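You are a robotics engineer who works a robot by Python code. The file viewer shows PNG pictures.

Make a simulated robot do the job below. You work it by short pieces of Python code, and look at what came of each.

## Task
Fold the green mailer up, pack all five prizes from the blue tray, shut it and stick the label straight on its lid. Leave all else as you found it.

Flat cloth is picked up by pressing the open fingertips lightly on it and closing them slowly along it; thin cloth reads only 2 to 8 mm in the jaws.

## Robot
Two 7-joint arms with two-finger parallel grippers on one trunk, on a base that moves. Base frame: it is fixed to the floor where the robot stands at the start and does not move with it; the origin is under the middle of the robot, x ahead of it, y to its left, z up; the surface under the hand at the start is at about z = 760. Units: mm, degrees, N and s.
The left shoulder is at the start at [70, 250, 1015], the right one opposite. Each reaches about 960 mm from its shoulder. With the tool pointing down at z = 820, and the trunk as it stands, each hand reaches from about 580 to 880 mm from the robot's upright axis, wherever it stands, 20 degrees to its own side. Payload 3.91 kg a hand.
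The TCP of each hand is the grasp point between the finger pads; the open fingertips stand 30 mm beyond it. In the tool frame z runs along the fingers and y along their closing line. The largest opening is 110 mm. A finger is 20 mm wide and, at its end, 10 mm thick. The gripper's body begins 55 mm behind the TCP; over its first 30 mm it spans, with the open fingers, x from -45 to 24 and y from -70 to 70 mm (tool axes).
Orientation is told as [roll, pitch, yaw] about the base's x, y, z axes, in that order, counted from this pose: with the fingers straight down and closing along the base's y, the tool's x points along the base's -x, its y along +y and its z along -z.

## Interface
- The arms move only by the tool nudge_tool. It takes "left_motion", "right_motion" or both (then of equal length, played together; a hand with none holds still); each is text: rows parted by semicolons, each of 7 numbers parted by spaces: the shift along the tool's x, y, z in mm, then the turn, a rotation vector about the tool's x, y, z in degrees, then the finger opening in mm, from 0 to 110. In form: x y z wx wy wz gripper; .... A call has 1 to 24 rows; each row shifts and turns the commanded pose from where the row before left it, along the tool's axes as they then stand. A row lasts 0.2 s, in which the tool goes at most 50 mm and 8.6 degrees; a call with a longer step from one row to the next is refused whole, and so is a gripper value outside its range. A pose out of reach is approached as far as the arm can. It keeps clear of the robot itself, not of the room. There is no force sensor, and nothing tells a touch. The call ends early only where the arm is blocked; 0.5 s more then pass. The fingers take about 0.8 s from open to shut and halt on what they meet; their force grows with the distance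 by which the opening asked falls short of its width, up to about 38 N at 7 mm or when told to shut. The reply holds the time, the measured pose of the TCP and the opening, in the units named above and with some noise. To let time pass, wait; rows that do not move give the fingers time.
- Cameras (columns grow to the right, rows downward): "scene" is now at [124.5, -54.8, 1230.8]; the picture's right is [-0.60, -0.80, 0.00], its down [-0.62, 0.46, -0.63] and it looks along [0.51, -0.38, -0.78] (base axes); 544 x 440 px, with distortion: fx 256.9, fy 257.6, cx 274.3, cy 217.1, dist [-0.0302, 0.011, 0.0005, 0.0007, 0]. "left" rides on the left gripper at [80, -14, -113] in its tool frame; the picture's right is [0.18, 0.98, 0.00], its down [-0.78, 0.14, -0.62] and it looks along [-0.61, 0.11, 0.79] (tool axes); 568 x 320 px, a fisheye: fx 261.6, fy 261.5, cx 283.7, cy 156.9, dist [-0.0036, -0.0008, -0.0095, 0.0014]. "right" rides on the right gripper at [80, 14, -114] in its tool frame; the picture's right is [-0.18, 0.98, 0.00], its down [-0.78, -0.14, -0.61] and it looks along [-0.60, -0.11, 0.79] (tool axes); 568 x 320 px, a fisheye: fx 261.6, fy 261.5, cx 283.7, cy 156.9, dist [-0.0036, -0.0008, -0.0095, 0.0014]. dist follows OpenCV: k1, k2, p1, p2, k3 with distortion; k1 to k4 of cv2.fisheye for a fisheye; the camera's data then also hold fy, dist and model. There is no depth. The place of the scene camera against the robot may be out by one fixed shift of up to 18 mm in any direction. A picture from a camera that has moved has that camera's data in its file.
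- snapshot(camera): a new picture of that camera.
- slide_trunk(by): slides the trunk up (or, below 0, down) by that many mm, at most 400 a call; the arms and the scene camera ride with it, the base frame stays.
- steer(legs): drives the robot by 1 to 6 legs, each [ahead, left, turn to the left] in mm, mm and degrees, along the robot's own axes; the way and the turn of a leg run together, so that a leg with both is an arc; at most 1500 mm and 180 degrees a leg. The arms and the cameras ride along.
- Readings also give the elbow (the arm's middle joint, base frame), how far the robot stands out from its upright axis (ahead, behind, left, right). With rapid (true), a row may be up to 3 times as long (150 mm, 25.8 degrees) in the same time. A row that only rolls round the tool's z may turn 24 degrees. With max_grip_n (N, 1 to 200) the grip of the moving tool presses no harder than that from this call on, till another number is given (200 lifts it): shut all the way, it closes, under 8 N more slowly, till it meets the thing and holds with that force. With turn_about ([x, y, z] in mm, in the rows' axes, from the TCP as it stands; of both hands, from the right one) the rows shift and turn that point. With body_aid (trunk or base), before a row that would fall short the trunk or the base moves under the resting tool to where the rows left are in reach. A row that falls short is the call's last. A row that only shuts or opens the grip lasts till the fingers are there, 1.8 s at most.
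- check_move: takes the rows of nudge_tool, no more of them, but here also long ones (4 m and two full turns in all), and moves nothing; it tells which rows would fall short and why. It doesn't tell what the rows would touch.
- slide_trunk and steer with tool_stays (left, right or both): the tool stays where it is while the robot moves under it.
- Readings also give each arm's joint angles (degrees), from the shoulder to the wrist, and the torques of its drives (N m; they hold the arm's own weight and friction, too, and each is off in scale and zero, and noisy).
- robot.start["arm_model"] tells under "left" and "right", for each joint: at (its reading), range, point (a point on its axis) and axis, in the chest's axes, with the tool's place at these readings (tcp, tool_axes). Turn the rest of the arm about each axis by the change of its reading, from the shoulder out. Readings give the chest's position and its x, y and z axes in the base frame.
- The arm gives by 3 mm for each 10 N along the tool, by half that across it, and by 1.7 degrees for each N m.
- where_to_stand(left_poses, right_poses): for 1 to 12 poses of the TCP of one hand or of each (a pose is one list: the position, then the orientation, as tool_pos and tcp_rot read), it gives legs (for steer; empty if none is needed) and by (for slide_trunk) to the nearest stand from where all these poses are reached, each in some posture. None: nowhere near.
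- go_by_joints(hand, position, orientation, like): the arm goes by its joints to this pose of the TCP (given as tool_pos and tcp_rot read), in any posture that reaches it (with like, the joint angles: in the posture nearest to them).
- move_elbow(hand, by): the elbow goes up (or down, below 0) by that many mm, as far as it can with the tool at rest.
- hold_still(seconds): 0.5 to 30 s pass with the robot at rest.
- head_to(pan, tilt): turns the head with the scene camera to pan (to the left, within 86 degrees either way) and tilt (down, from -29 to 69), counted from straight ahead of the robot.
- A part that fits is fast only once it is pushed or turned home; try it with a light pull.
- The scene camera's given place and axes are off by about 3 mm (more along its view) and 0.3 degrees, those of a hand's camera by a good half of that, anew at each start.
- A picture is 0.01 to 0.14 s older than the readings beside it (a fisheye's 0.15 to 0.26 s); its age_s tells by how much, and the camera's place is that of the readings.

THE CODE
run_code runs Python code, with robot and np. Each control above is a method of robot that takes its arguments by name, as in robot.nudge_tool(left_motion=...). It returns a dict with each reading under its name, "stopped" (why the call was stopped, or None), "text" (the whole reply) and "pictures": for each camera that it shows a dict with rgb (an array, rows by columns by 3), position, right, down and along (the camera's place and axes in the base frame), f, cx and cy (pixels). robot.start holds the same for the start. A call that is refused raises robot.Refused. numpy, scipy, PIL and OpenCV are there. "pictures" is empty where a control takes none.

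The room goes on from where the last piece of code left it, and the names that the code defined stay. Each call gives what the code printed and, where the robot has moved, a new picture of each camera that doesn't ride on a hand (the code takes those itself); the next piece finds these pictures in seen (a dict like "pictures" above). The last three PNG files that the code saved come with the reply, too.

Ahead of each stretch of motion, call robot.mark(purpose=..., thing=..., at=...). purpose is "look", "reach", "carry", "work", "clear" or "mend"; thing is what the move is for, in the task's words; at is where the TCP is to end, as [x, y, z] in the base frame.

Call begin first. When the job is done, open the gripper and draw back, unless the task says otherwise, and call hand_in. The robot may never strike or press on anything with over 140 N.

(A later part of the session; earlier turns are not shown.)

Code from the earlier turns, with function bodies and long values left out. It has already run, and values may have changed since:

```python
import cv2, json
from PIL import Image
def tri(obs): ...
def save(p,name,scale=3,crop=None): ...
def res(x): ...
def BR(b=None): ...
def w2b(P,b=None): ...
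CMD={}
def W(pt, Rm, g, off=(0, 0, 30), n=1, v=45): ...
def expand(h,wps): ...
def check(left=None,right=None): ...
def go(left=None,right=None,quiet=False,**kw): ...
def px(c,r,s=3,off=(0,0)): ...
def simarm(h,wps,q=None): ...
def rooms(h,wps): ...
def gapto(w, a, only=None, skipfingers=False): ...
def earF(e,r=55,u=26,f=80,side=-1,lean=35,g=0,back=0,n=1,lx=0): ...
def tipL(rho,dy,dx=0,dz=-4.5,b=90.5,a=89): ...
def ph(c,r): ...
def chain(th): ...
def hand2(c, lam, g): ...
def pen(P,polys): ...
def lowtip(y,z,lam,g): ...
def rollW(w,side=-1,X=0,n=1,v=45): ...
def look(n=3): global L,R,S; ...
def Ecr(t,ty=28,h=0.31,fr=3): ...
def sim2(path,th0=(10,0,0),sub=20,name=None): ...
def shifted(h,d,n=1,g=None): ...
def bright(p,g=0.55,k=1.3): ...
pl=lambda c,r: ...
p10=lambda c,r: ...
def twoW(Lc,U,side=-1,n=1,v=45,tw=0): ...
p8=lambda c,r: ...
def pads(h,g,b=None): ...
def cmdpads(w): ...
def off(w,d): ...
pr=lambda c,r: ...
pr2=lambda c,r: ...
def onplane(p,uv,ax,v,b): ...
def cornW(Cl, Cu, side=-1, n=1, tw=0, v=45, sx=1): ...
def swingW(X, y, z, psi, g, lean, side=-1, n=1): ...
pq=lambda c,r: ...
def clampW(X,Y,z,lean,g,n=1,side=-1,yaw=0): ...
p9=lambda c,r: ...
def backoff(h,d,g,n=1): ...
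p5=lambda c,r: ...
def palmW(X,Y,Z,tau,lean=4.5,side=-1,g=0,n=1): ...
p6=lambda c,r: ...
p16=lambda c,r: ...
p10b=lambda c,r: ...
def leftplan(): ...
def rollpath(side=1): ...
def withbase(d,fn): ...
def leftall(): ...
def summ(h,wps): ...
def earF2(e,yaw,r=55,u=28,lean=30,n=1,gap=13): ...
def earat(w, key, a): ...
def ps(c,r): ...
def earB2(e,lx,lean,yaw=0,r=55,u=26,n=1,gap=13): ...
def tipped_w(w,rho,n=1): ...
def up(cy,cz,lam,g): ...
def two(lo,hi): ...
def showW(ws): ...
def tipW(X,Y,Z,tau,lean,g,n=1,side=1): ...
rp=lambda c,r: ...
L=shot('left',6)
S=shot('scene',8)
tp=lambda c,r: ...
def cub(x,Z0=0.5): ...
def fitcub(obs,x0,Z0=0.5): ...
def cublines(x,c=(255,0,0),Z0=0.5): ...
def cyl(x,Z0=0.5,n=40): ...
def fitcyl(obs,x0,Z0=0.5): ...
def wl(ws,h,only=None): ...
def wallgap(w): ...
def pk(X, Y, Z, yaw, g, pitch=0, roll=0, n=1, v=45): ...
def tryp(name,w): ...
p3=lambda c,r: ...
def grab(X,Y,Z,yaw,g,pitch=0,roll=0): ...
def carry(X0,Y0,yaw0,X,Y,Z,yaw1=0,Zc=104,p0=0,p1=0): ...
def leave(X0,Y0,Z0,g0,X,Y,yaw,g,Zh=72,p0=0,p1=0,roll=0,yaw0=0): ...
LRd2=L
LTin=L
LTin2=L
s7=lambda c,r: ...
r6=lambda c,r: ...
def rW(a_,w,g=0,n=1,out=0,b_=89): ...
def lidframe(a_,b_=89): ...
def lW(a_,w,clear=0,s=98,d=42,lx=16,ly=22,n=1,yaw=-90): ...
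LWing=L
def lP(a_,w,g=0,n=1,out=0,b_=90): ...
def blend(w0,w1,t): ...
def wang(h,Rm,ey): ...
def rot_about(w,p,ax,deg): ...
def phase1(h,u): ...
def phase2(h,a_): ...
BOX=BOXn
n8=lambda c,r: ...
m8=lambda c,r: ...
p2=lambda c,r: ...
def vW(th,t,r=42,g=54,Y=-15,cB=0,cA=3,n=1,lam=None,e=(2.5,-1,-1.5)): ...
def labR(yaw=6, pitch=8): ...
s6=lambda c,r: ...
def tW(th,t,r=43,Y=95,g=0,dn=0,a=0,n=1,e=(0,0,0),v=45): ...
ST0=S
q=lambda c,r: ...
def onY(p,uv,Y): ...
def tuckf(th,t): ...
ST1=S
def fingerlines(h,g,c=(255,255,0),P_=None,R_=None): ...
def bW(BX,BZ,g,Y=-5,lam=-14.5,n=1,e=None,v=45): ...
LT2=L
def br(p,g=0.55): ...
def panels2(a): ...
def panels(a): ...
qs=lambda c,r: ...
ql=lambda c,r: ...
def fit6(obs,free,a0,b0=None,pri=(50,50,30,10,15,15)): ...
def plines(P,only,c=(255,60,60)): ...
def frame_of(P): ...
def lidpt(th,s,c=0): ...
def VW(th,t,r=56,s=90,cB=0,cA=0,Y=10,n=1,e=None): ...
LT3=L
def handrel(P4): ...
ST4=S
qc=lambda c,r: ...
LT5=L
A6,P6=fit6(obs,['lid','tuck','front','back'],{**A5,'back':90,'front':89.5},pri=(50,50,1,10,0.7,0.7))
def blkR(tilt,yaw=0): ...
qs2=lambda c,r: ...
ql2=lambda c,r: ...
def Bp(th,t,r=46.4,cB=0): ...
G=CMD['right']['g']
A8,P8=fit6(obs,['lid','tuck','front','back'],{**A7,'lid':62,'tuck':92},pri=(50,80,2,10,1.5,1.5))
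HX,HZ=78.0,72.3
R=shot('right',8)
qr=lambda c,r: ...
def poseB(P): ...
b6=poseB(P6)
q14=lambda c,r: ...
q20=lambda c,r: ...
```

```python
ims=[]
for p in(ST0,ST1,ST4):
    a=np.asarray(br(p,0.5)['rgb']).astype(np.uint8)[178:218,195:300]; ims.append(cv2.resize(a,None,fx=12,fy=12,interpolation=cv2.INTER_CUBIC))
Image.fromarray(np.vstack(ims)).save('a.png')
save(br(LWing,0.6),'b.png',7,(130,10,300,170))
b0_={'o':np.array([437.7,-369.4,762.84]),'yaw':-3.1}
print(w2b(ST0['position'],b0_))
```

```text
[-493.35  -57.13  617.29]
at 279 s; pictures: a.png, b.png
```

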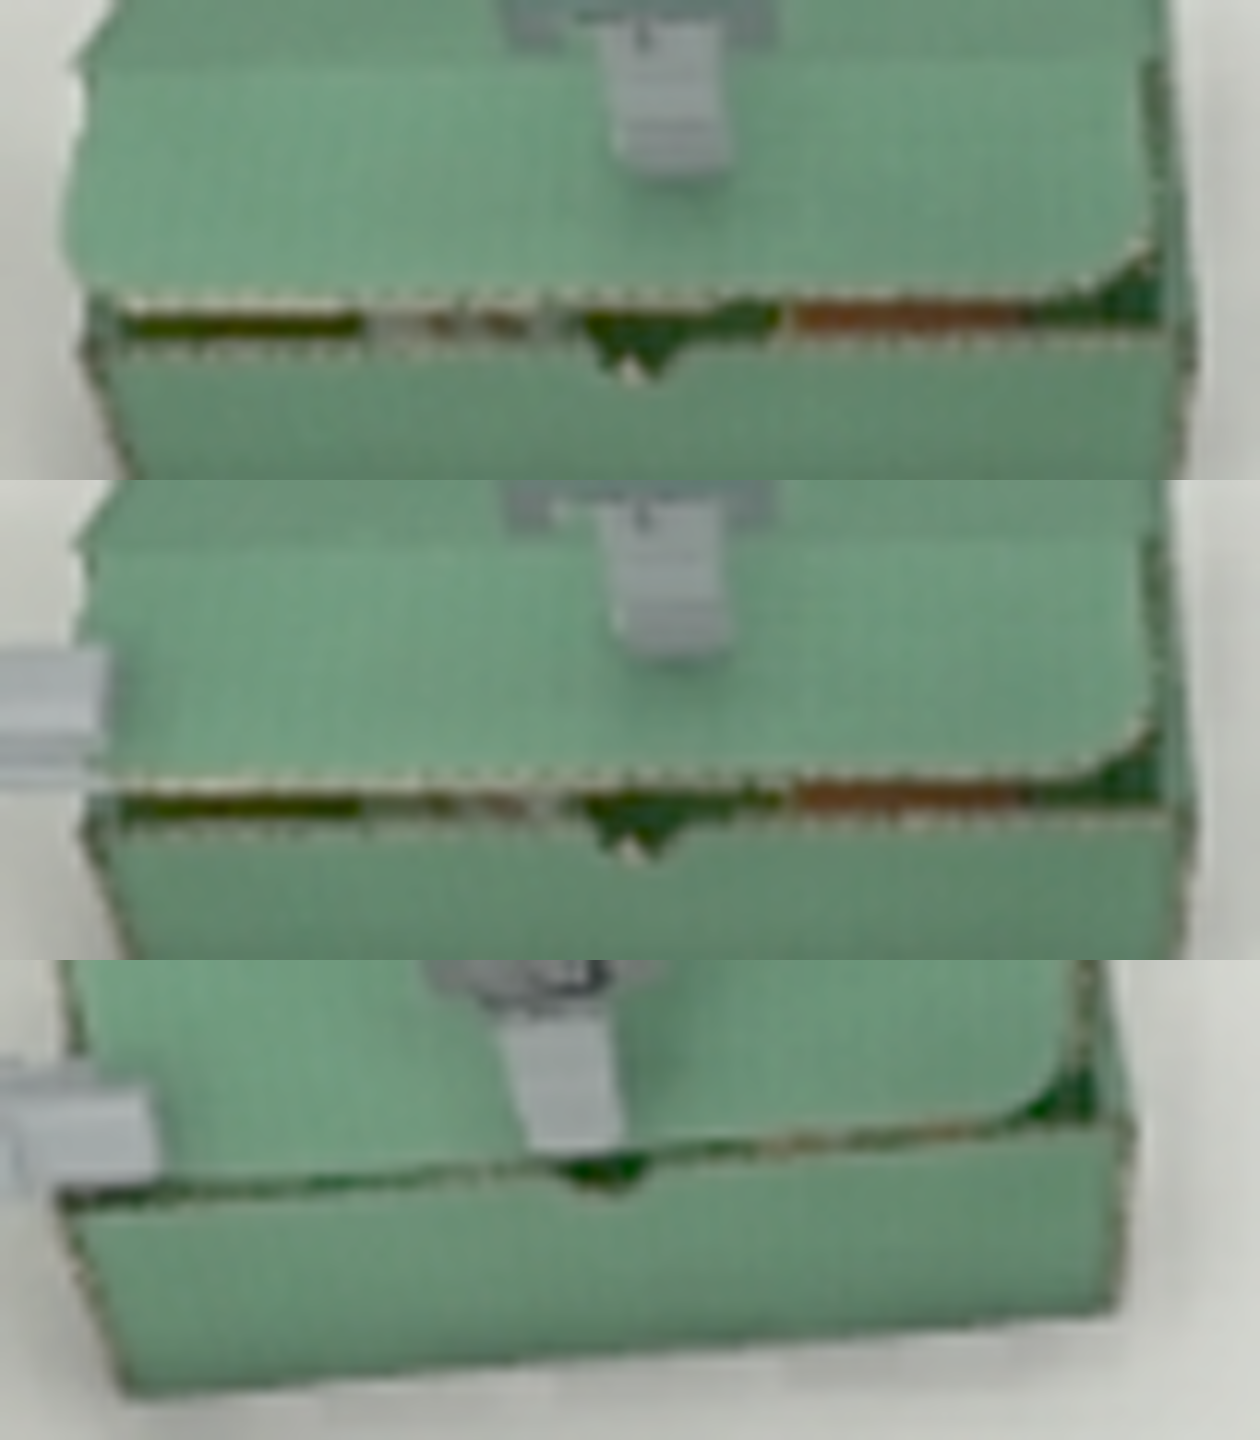

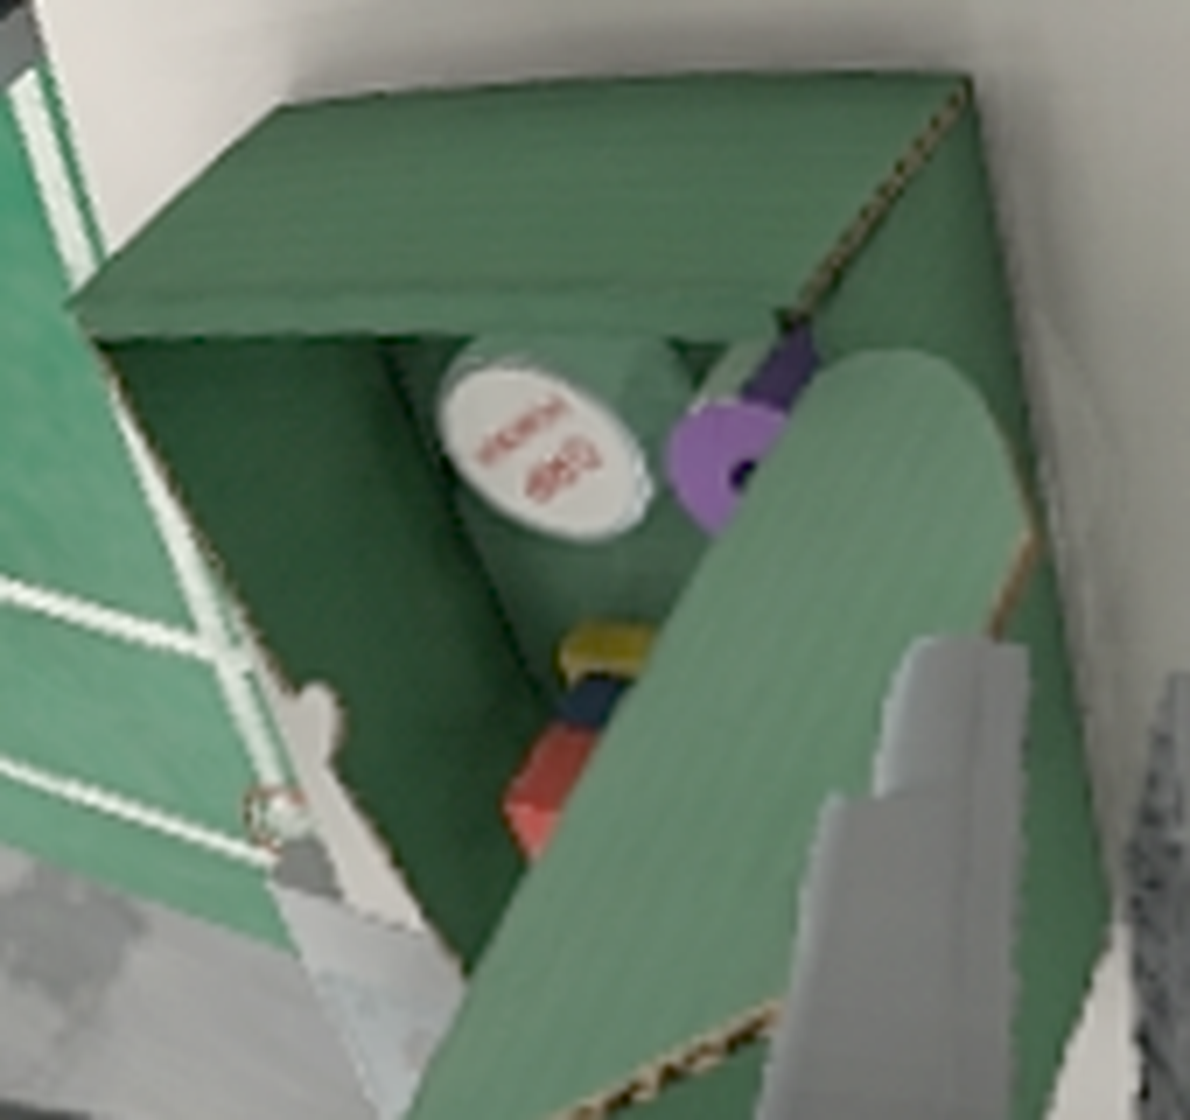

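```python
eR=np.array([3.6,-4.0,-2.3])
from scipy.optimize import brentq
def touchlam(th,B,g,cA=0):
    t_=np.radians(th); nl=np.array([np.sin(t_),np.cos(t_)])
    f=lambda l: (B+g*np.array([np.cos(np.radians(l)),-np.sin(np.radians(l))])-[HX,HZ])@nl-1.1-cA
    return brentq(f,-45,20)
rw=[]
for th,t,cA in[(27.2,108,6),(26,107.5,0.5),(23.5,106,0),(20.8,102.5,0)]:
    B=Bp(th,t,41); lam=touchlam(th,B,G+0.6,cA); rw.append(bW(*B,G,Y=38.5,lam=lam)); K_,et,nt=tuckf(th,t)
    print(th,t,B.round(1),round(lam,1),'tip',(K_+66.5*et).round(1),'K',K_.round(1))
showW([dict(CMD['right'],n=0)]+rw)
robot.mark(purpose='work',thing='lid of the green mailer',at=rw[-1]['P'].tolist())
go(right=rw)
look(); save(br(S),'s.png',10,(180,140,320,230)); save(br(L),'l.png',5,(260,0,568,210))
print(pads('right',G))
```

```text
27.2 108 [-68.8 103.5] -8.8 tip [-71.8   0.   78.2] K [-61.2   0.  143.8]
26 107.5 [-69.8 100.5] -5.3 tip [-72.5   0.   75.1] K [-62.7   0.  140.9]
23.5 106 [-72.   94.2] -7.6 tip [-74.2   0.   68.8] K [-65.5   0.  134.7]
20.8 102.5 [-75.3  87.5] -10.8 tip [-77.9   0.   62.1] K [-68.3   0.  127.9]
 tip [-25.4  34.5 110.8] z [ 0.24 -0.   -0.97] x [-0. -1. -0.] g 78.4 n 0
 tip [-26.5  34.5 107.2] z [ 0.15 -0.   -0.99] x [-0. -1. -0.] g 78.4 n 1
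 tip [-27.2  34.5 101.8] z [ 0.09 -0.   -1.  ] x [-0. -1. -0.] g 78.4 n 1
 tip [-29.5  34.5  97.1] z [ 0.13  0.   -0.99] x [-0. -1. -0.] g 78.4 n 1
 tip [-33.2  34.5  92.5] z [ 0.19  0.   -0.98] x [-0. -1. -0.] g 78.4 n 1
t 279.9 rows 4
 left: tip [93.8 96.7 50.9] err [ 0.6 -0.5  7.1] [-0.5 -0.7  0.5] rd [-0.8  2.8  5.8] gap 7.2 q [  79.   18. -131.   29. -165.  -74.   63.] tau [22.4 -2.9  2.9 -0.  -0.3 -0.3 -0.1] elb [-228.  327.  317.]
 right: tip [-36.1  40.3  94.4] err [-2.9  5.8  1.9] [ 0.1  0.1 -0.1] rd [-2.8  3.   1.8] gap 79.5 q [ 102.   -2. -124.   76.  101.  -58.  -18.] tau [23.3  1.4  6.9 -2.6  0.1 -0.1 -0.1] elb [-232. -257.  479.]
[array([  2.4,  50.2, 101.6]), array([  2.4,  30.2, 101.6]), array([-74.6,  50.4,  87.1]), array([-74.7,  30.4,  87.1])]
at 280 s; pictures: scene, r.png, s.png, l.png
```

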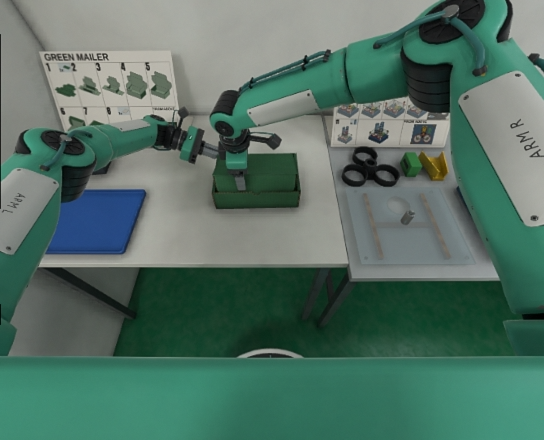

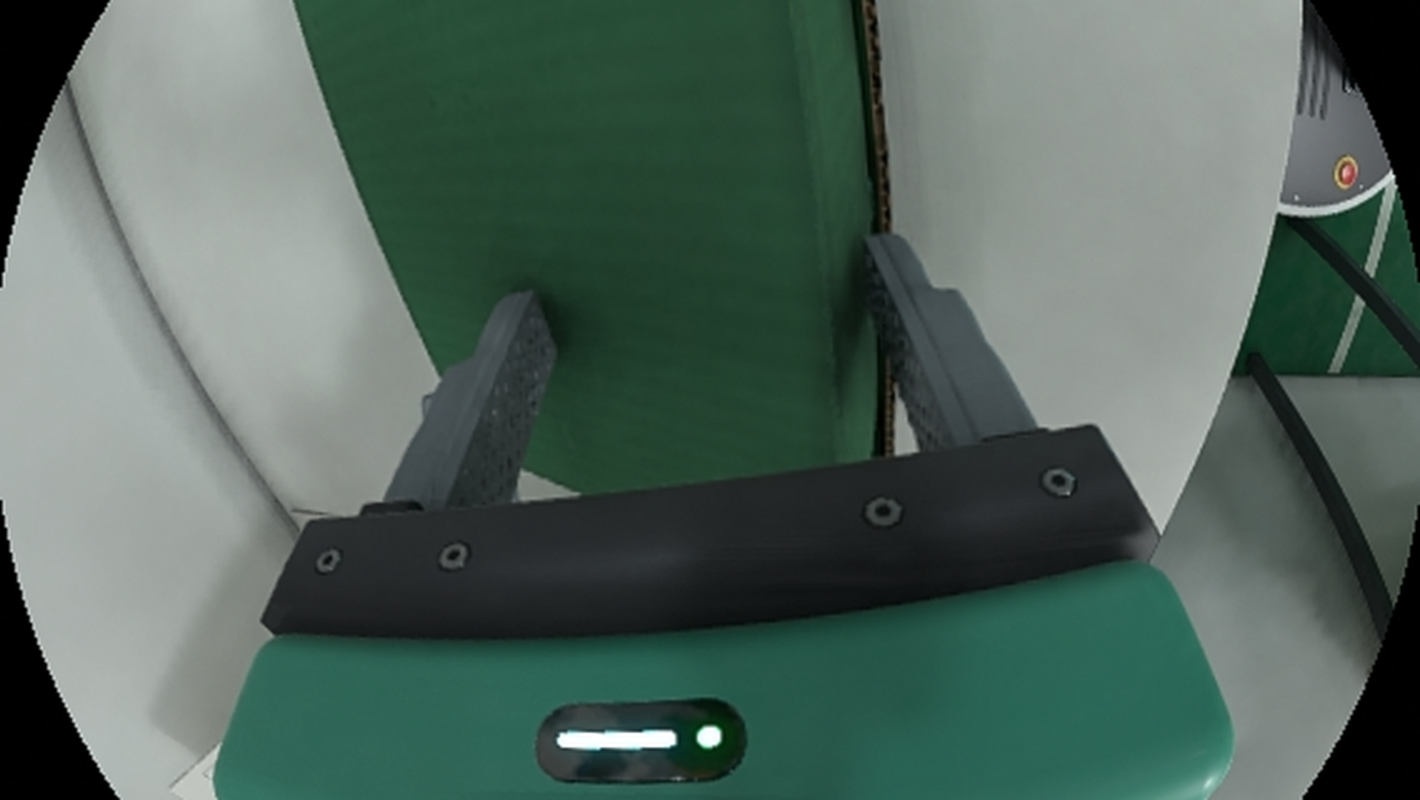

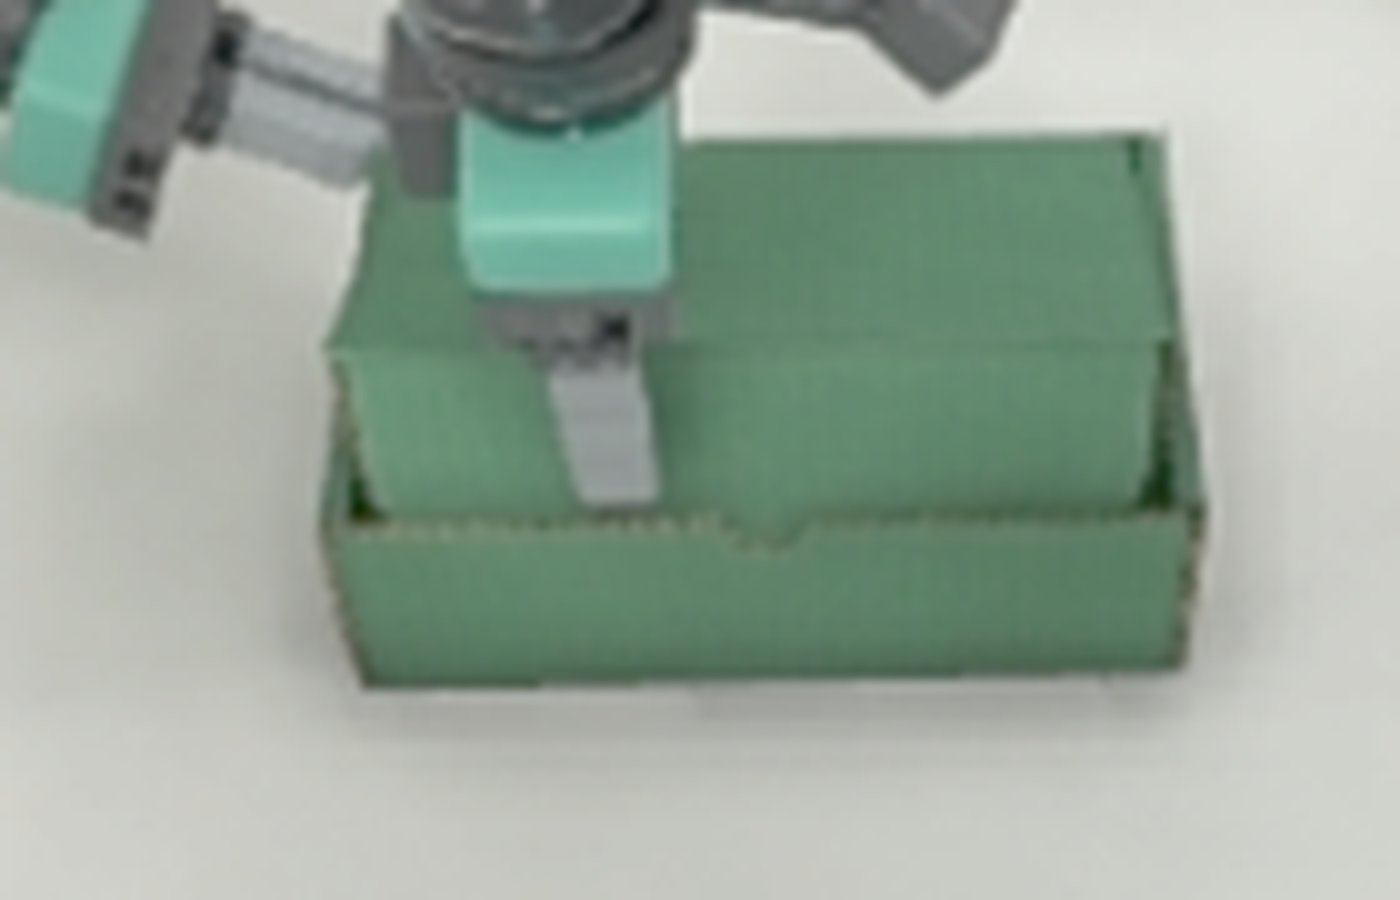

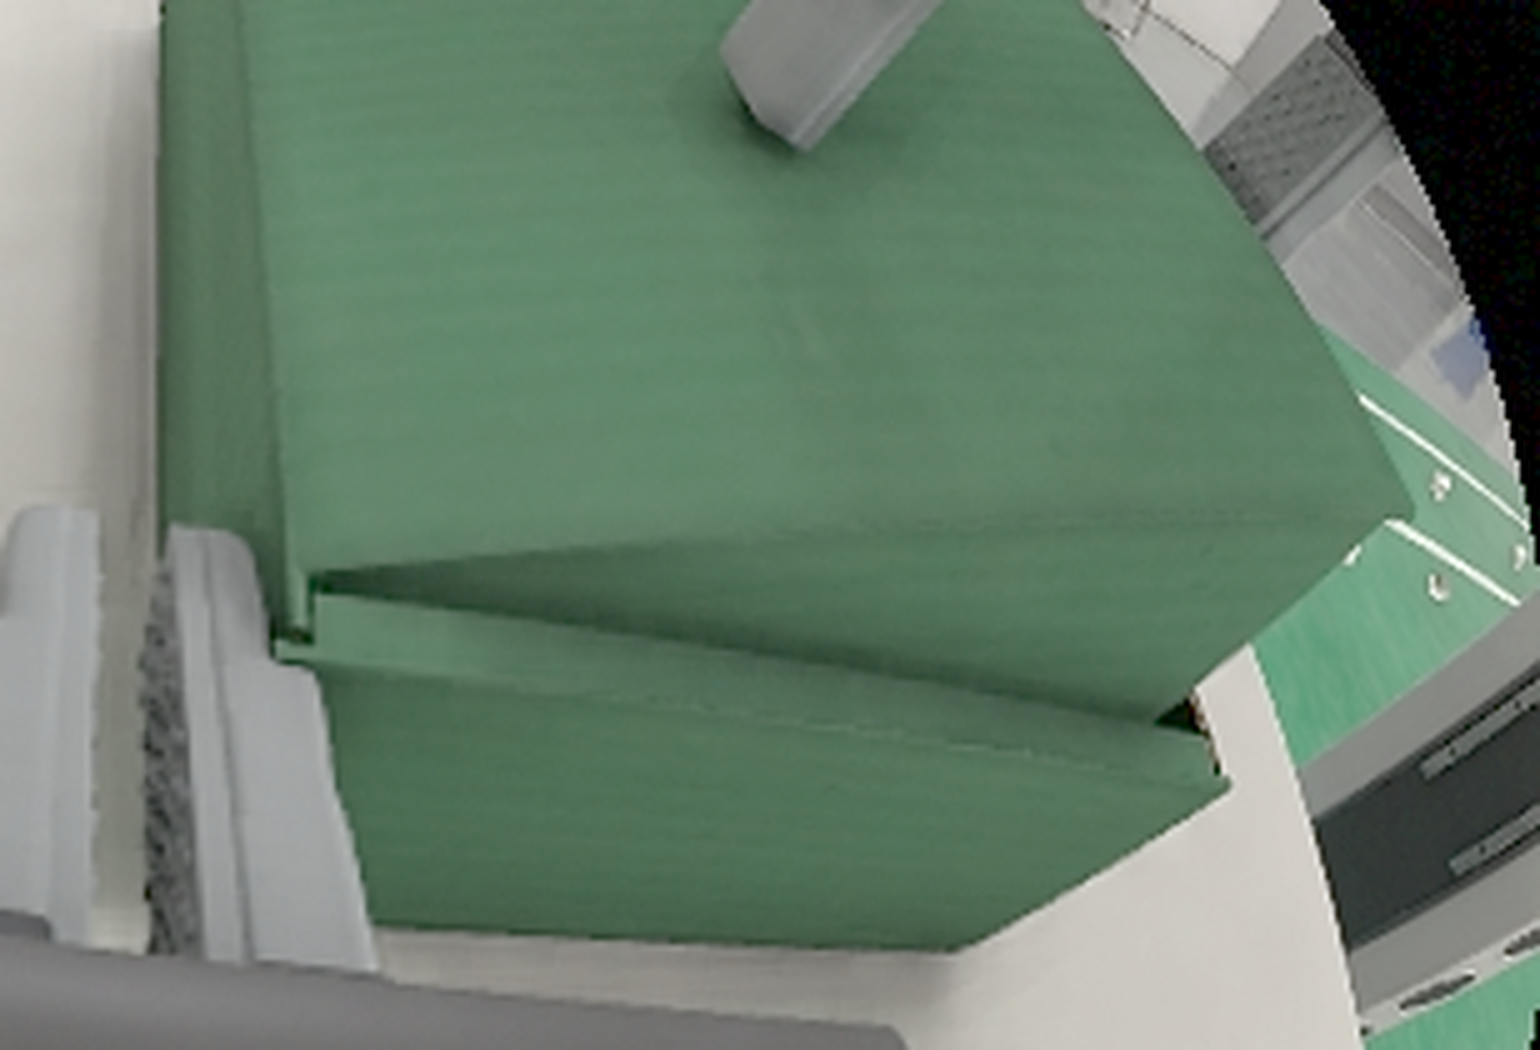

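```python
LT9=L; ST9=S; RT9=R
robot.mark(purpose='clear',thing='lid of the green mailer',at=CMD['right']['P'].tolist())
go(right=[dict(CMD['right'],g=G+10,n=1)])
look(); save(br(S),'s.png',10,(180,140,320,230)); save(br(L),'l.png',5,(260,0,568,210))
```

```text
t 281.2 rows 1
 left: tip [90.7 94.2 48.1] err [-2.4 -3.1  4.5] [-0.4 -0.5  0.4] rd [-2.3 -0.1  2.1] gap 7.4 q [  79.   18. -131.   30. -165.  -74.   63.] tau [27.8  1.1  5.3 -3.1  0.9 -0.5  0. ] elb [-228.  327.  317.]
 right: tip [-38.   40.7  93.8] err [-4.8  6.2  1.3] [ 0.   0.2 -0.2] rd [-3.3  2.9  0.6] gap 88.6 q [ 102.   -2. -124.   76.  101.  -58.  -17.] tau [24.9  2.   7.2 -2.8 -0.2  0.   0. ] elb [-230. -259.  478.]
at 281 s; pictures: scene, r.png, s.png, l.png
```

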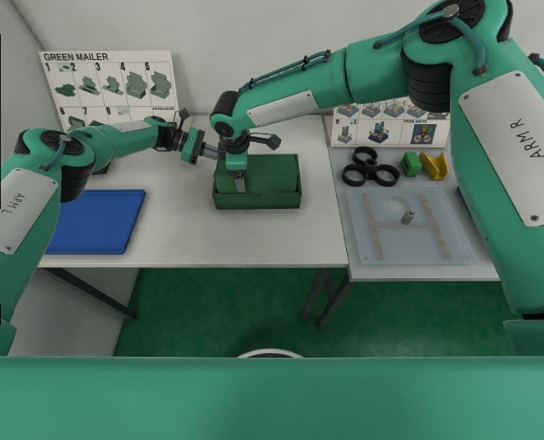

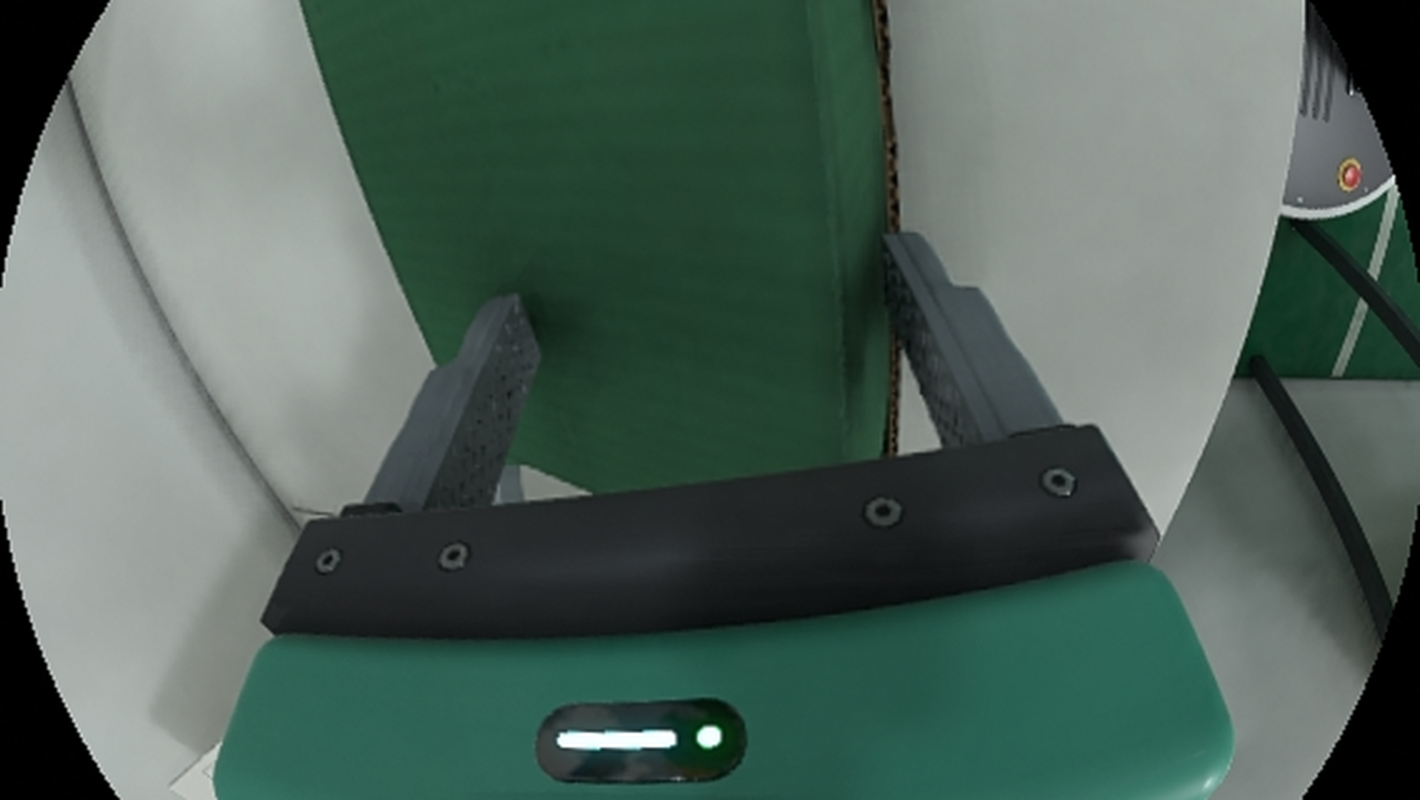

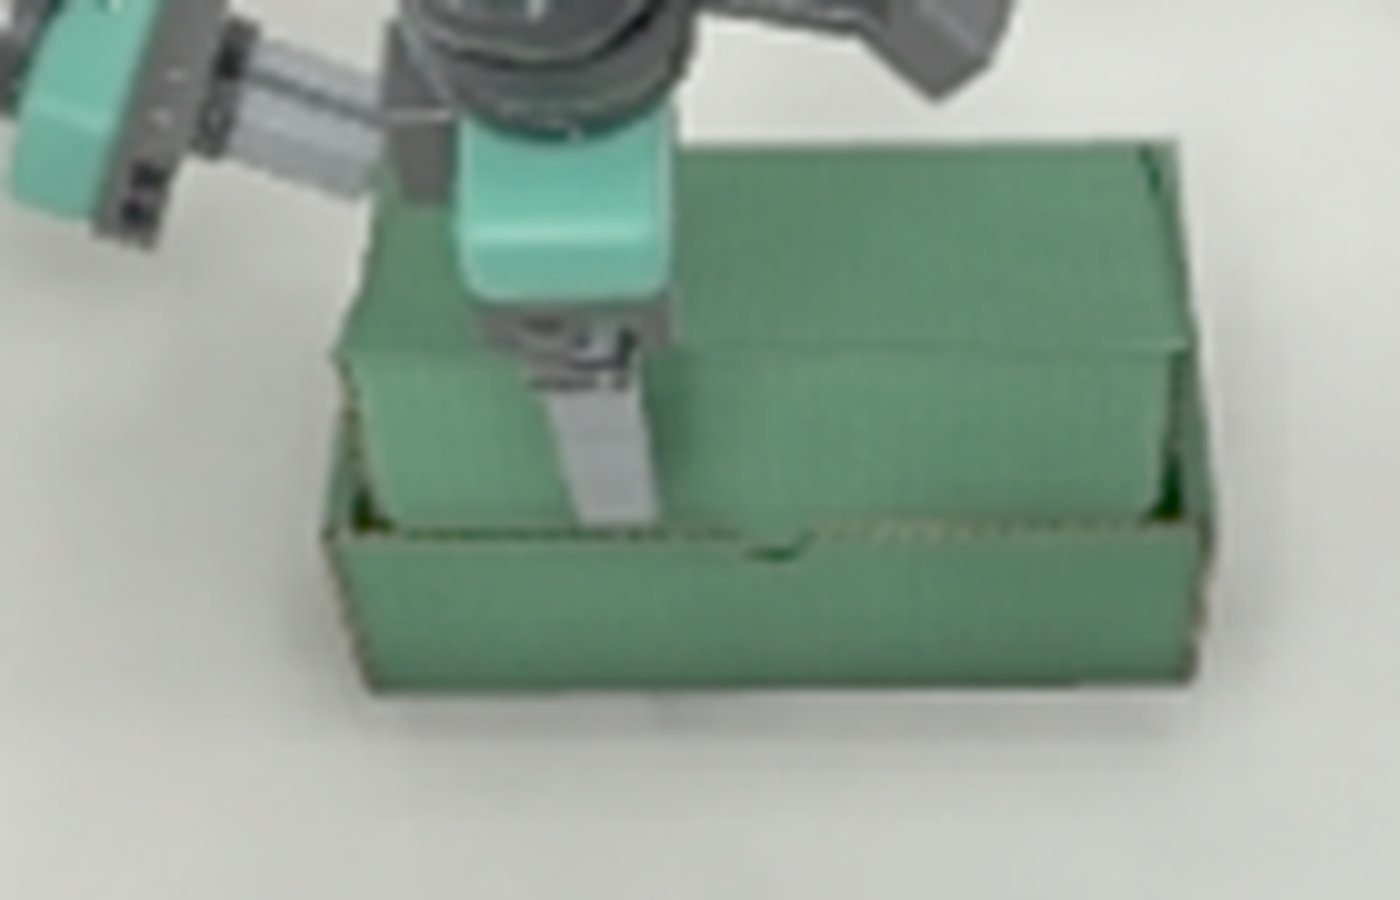

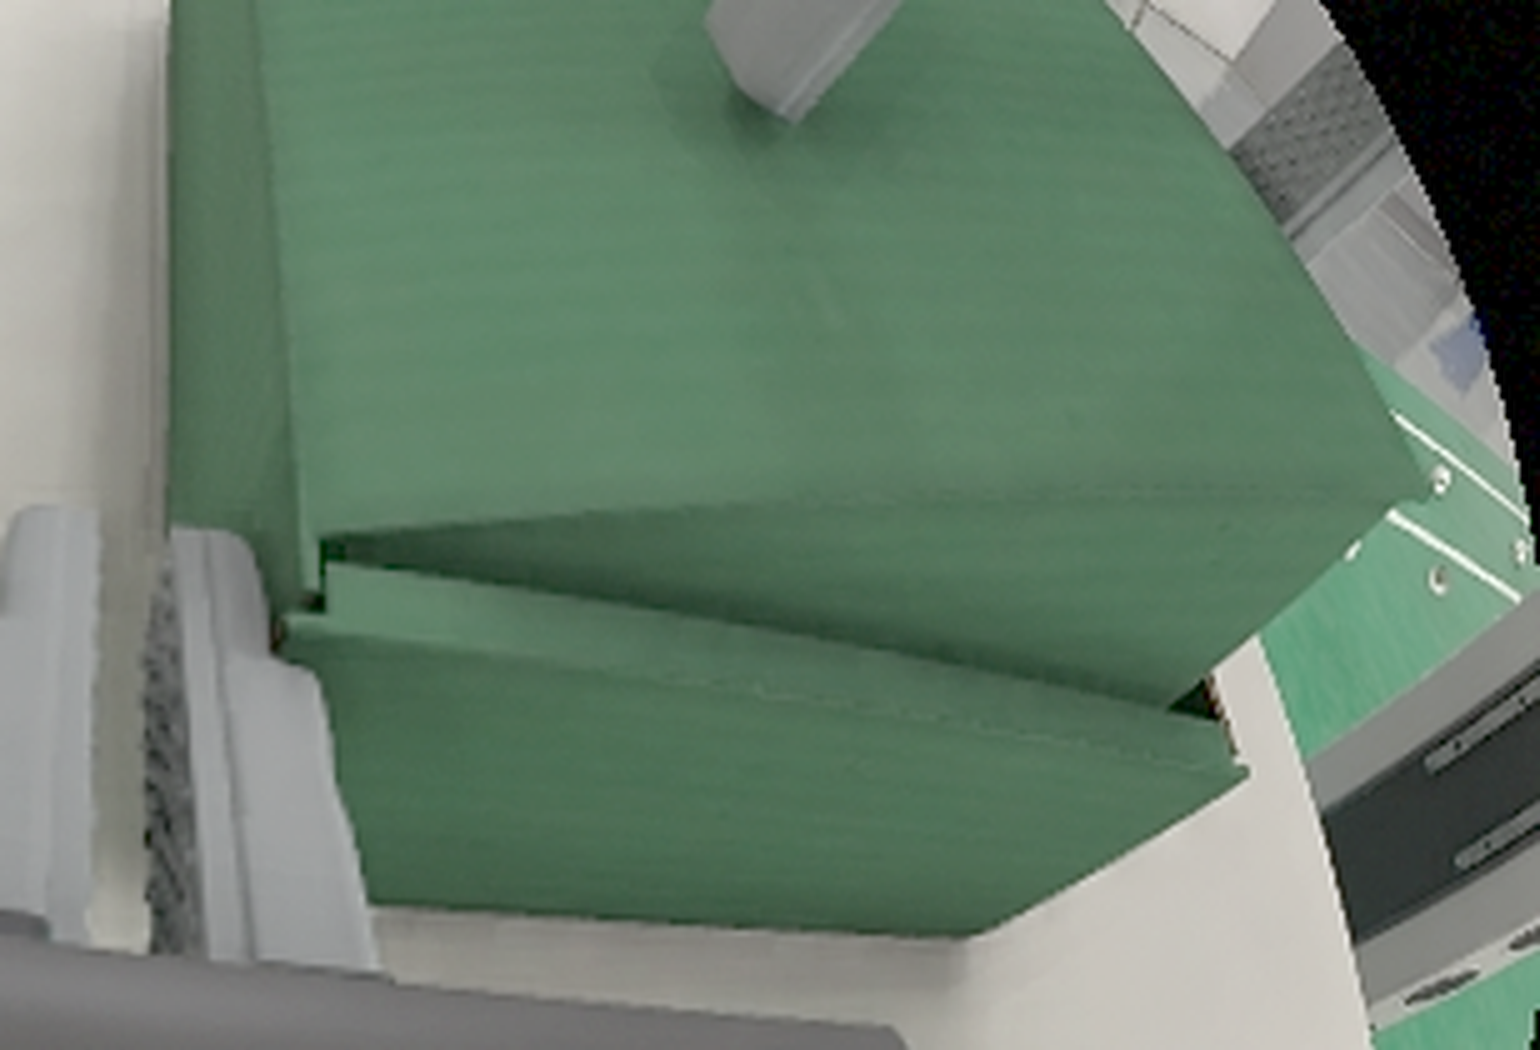

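```python
LT10=L; ST10=S; RT10=R
print('before')
obs=[(ST9,'base',3,qs2(364,690)),(ST9,'base',0,qs2(1184,666)),(ST9,'oR',2,qs2(1164,128)),(ST9,'oR',3,qs2(1208,512)),(ST9,'oL',3,qs2(318,526)),
     (ST9,'lid',2,qs2(326,346)),(ST9,'lid',1,qs2(1178,335)),
     (LT9,'lid',2,ql2(1413,513)),(LT9,'lid',3,ql2(304,570)),(LT9,'lid',(0,3),ql2(243,40)),(LT9,'lid',(1,2),ql2(1130,57)),(LT9,'base',3,ql2(958,951)),(LT9,'oL',(0,1),ql2(400,928)),(LT9,'oL',3,ql2(1231,786)),(LT9,'oL',2,ql2(280,660)),(LT9,'base',(1,2),ql2(159,200)),(LT9,'wL',(5,6),ql2(1160,718)),
     (RT9,'lid',(1,2),ph(798,60)),(RT9,'lid',(1,2),ph(833,400)),(RT9,'lid',(0,3),ph(308,50)),(RT9,'lid',(0,3),ph(420,330)),(RT9,'front',(1,2),ph(873,60)),(RT9,'front',(1,2),ph(888,420))]
A9,P9=fit6(obs,['lid','front','back'],{**A8,'lid':68,'tuck':102},pri=(50,80,2,10,1.5,1.5))
print('after')
obs=[(S,'base',3,qs2(371,696)),(S,'base',0,qs2(1194,684)),(S,'oR',2,qs2(1178,139)),(S,'oR',3,qs2(1218,528)),(S,'oL',3,qs2(321,538)),
     (S,'lid',2,qs2(330,354)),(S,'lid',1,qs2(1196,345)),
     (L,'lid',2,ql2(1428,494)),(L,'lid',3,ql2(316,537)),(L,'lid',(0,3),ql2(257,40)),(L,'lid',(1,2),ql2(1150,55)),(L,'base',3,ql2(977,937)),(L,'oL',(0,1),ql2(400,904)),(L,'oL',3,ql2(1250,772)),(L,'oL',2,ql2(289,634)),(L,'base',(1,2),ql2(167,200)),(L,'wL',(5,6),ql2(1172,705)),
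     (R,'lid',(1,2),ph(814,60)),(R,'lid',(1,2),ph(843,400)),(R,'lid',(0,3),ph(314,50)),(R,'lid',(0,3),ph(420,330)),(R,'front',(1,2),ph(885,60)),(R,'front',(1,2),ph(894,420))]
A10,P10=fit6(obs,['lid','front','back'],{**A8,'lid':68,'tuck':102},pri=(50,80,2,10,1.5,1.5))
for n in['base','lid','tuck','front']: print(n,w2b(P10[n]).round(1).tolist())
handrel(P10)
ims=[]
for p in(LT9,L):
    a=np.asarray(br(p,0.5)['rgb']).astype(np.uint8)[0:60,380:470]; ims.append(cv2.resize(a,None,fx=9,fy=9,interpolation=cv2.INTER_CUBIC))
Image.fromarray(np.hstack(ims)).save('a.png')
```

```text
before
{'lid': 67.3, 'front': 87.6, 'back': 91.8, 'dx': -0.4, 'dy': -2.0, 'dz': -0.7, 'yaw': -0.2, 'pitch': 0.2, 'roll': 0.4} res [-0.1 -0.8 -0.6  0.1 -0.6 -0.2 -0.3 -0.1 -0.3 -0.  -0.1  0.8 -0.1  0.6  1.3  0.4  0.1 -0.1  2.2 -1.3 -0.1 -0.1 -0.2  0.1  0.6 -0.3  0.5  0.7  2.6 -0.7 -0.1
  0.4 -0.7 -0.5  0.7]
after
{'lid': 67.4, 'front': 87.4, 'back': 92.0, 'dx': -5.6, 'dy': -5.7, 'dz': 0.4, 'yaw': -0.7, 'pitch': 0.8, 'roll': 0.6} res [-0.2 -0.7 -0.4 -0.4 -0.5 -0.2 -0.  -0.6  0.1 -0.8  0.4  0.5 -0.5  0.9  1.1  0.8  0.3  0.3  2.4 -1.2 -0.7  0.4  1.  -0.2  0.2  0.1 -0.7  1.5  2.6 -0.9 -0.4
  0.1  0.1 -0.5  0.7]
base [[-86.1, -127.7, 0.3], [71.9, -129.6, -1.9], [74.9, 116.3, 0.4], [-83.1, 118.2, 2.7]]
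lid [[70.5, -119.3, 71.6], [-75.2, -118.1, 128.8], [-72.4, 105.9, 130.9], [73.3, 104.6, 73.8]]
tuck [[-75.1, -113.1, 128.8], [-83.4, -111.5, 78.5], [-85.2, -106.4, 67.7], [-85.8, -95.3, 63.4], [-83.6, 84.6, 65.1], [-82.7, 95.6, 69.7], [-80.8, 100.5, 80.6], [-72.5, 100.9, 130.9]]
front [[-86.1, -124.7, 0.4], [-88.3, -125.4, 72.3], [-85.4, 114.6, 74.6], [-83.1, 115.2, 2.7]]
left mid r,Y,n [  63.8  105.7 -176.3]
left mid r,Y,n [  46.    97.3 -172.8]
B r,Y,n [45.4 46.4  0.9] [-81.6  40.9  85.6]  A s,n [72.8  2.3] [  5.5  40.6 101.9]
at 281 s; pictures: a.png
```

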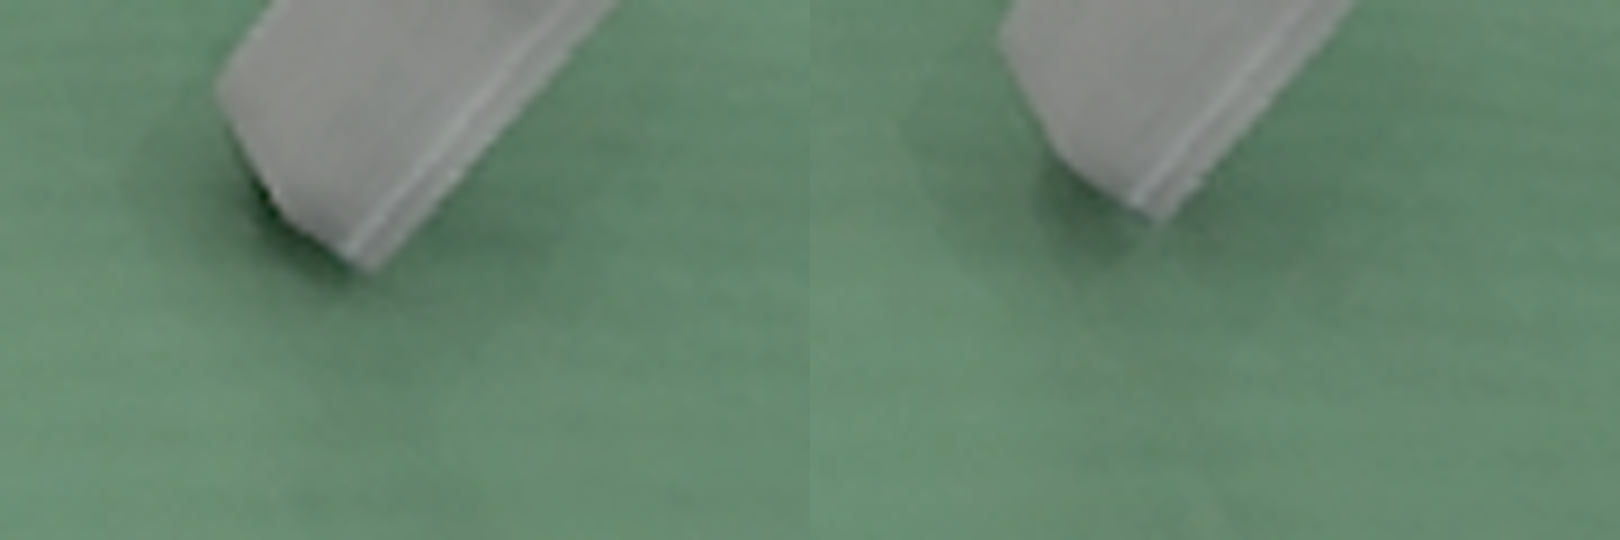

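```python
b10=poseB(P10); BOX['o']=b10['o'].copy(); BOX['yaw']=b10['yaw']
eL=np.array([3.4,2.0,-1.5]); A10={**A10,'tuck':101}
for yaw in(10,13,16):
    w=W([-46,128,42],blkR(12,yaw),7); print(yaw,'cam',w2b(w['P']+w['R']@[80,-14,-113]).round(0),'tipcorners',[w2b(w['P']+w['R']@[x,s*13.5,30]).round(1) for s in(1,) for x in(-9,9)])
RLs=blkR(12,15)
lS=W(np.array([-46,139,42])+eL,RLs,7.,v=40)
l1=W(np.array([103,140,58])+eL,BR().T@CMD['left']['R'],7.,v=25)
l2=W(np.array([70,160,54])+eL,BR().T@blend(CMD['left'],lS,0.3),7.)
l3=W(np.array([-25,155,45])+eL,BR().T@blend(CMD['left'],lS,0.9),7.)
seq=[l1,l2,l3,lS]
for (o,p) in zip(simarm('left',seq),expand('left',seq)): print(o,min(gapto(p,A10,['lid','wL','oL','back','tuck','sL']).values(),default=99))
print(w2b(CMD['left']['P']+CMD['left']['R']@[0,0,30]))
check(left=seq)
```

```text
10 cam [-54. 252. 150.] tipcorners [array([-59.6, 127.5,  33.2]), array([-59. , 123.8,  50.8])]
13 cam [-60. 251. 150.] tipcorners [array([-59.6, 126.8,  33.2]), array([-58.7, 123.1,  50.8])]
16 cam [-67. 250. 150.] tipcorners [array([-59.5, 126.1,  33.2]), array([-58.5, 122.5,  50.8])]
(0, array([  78.,   15., -140.,   21., -157.,  -80.,   64.]), np.float64(0.1), array([-221.,  311.,  306.]), 41) 8
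(1, array([  76.,   14., -140.,   15., -157.,  -85.,   65.]), np.float64(0.2), array([-223.,  307.,  295.]), 48) 19
(2, array([  84.,   27., -138.,   43., -155.,  -70.,   57.]), np.float64(0.1), array([-238.,  389.,  346.]), 43) 34
(3, array([  85.,   33., -136.,   57., -153.,  -61.,   52.]), np.float64(0.0), array([-257.,  430.,  359.]), 40) 32
(4, array([  85.,   39., -134.,   68., -150.,  -54.,   46.]), np.float64(0.0), array([-279.,  463.,  361.]), 32) 30
(5, array([  83.,   44., -130.,   77., -147.,  -49.,   41.]), np.float64(0.0), array([-303.,  492.,  354.]), 24) 28
(6, array([  81.,   46., -128.,   82., -145.,  -44.,   36.]), np.float64(0.0), array([-314.,  503.,  346.]), 18) 12
[ 97.13 104.25  43.5 ]
7 rows: every row is in reach
at 281 s; pictures: scene
```

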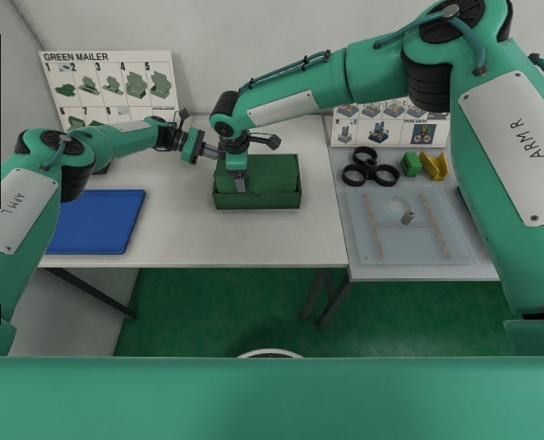

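```python
RLs=blkR(12,16.5)
lS=W(np.array([-46,139,42])+eL,RLs,7.,v=40)
l1=W(np.array([97,146,57])+eL,BR().T@CMD['left']['R'],7.,v=25)
l2=W(np.array([62,163,54])+eL,BR().T@blend(CMD['left'],lS,0.3),7.)
l3=W(np.array([-25,157,45])+eL,BR().T@blend(CMD['left'],lS,0.9),7.)
robot.mark(purpose='mend',thing='green mailer',at=lS['P'].tolist())
go(left=[l1,l2,l3,lS],right=[shifted('right',[-2,0,0],g=G+19)])
look(); save(br(S),'s.png',10,(180,140,320,230)); save(br(L,0.45),'l.png',2.5)
```

```text
t 283.2 rows 7
 left: tip [-43.9 138.   44.1] err [-1.4 -3.   3.5] [-0.1 -0.5  0.1] rd [-2.4 -0.2  1.3] gap 7.4 q [  76.   49. -120.   84. -150.  -40.   38.] tau [20.6  2.1  8.   1.6  0.3 -0.9  0. ] elb [-333.  516.  328.]
 right: tip [-33.4  44.9  93.1] err [-3.3  5.1  0.7] [-0.1  0.3 -0.3] rd [-3.6  2.4  1.7] gap 97.5 q [ 102.   -1. -124.   77.  101.  -58.  -17.] tau [23.7  0.8  7.5 -3.1 -0.  -0.  -0. ] elb [-223. -256.  477.]
at 283 s; pictures: scene, r.png, s.png, l.png
```

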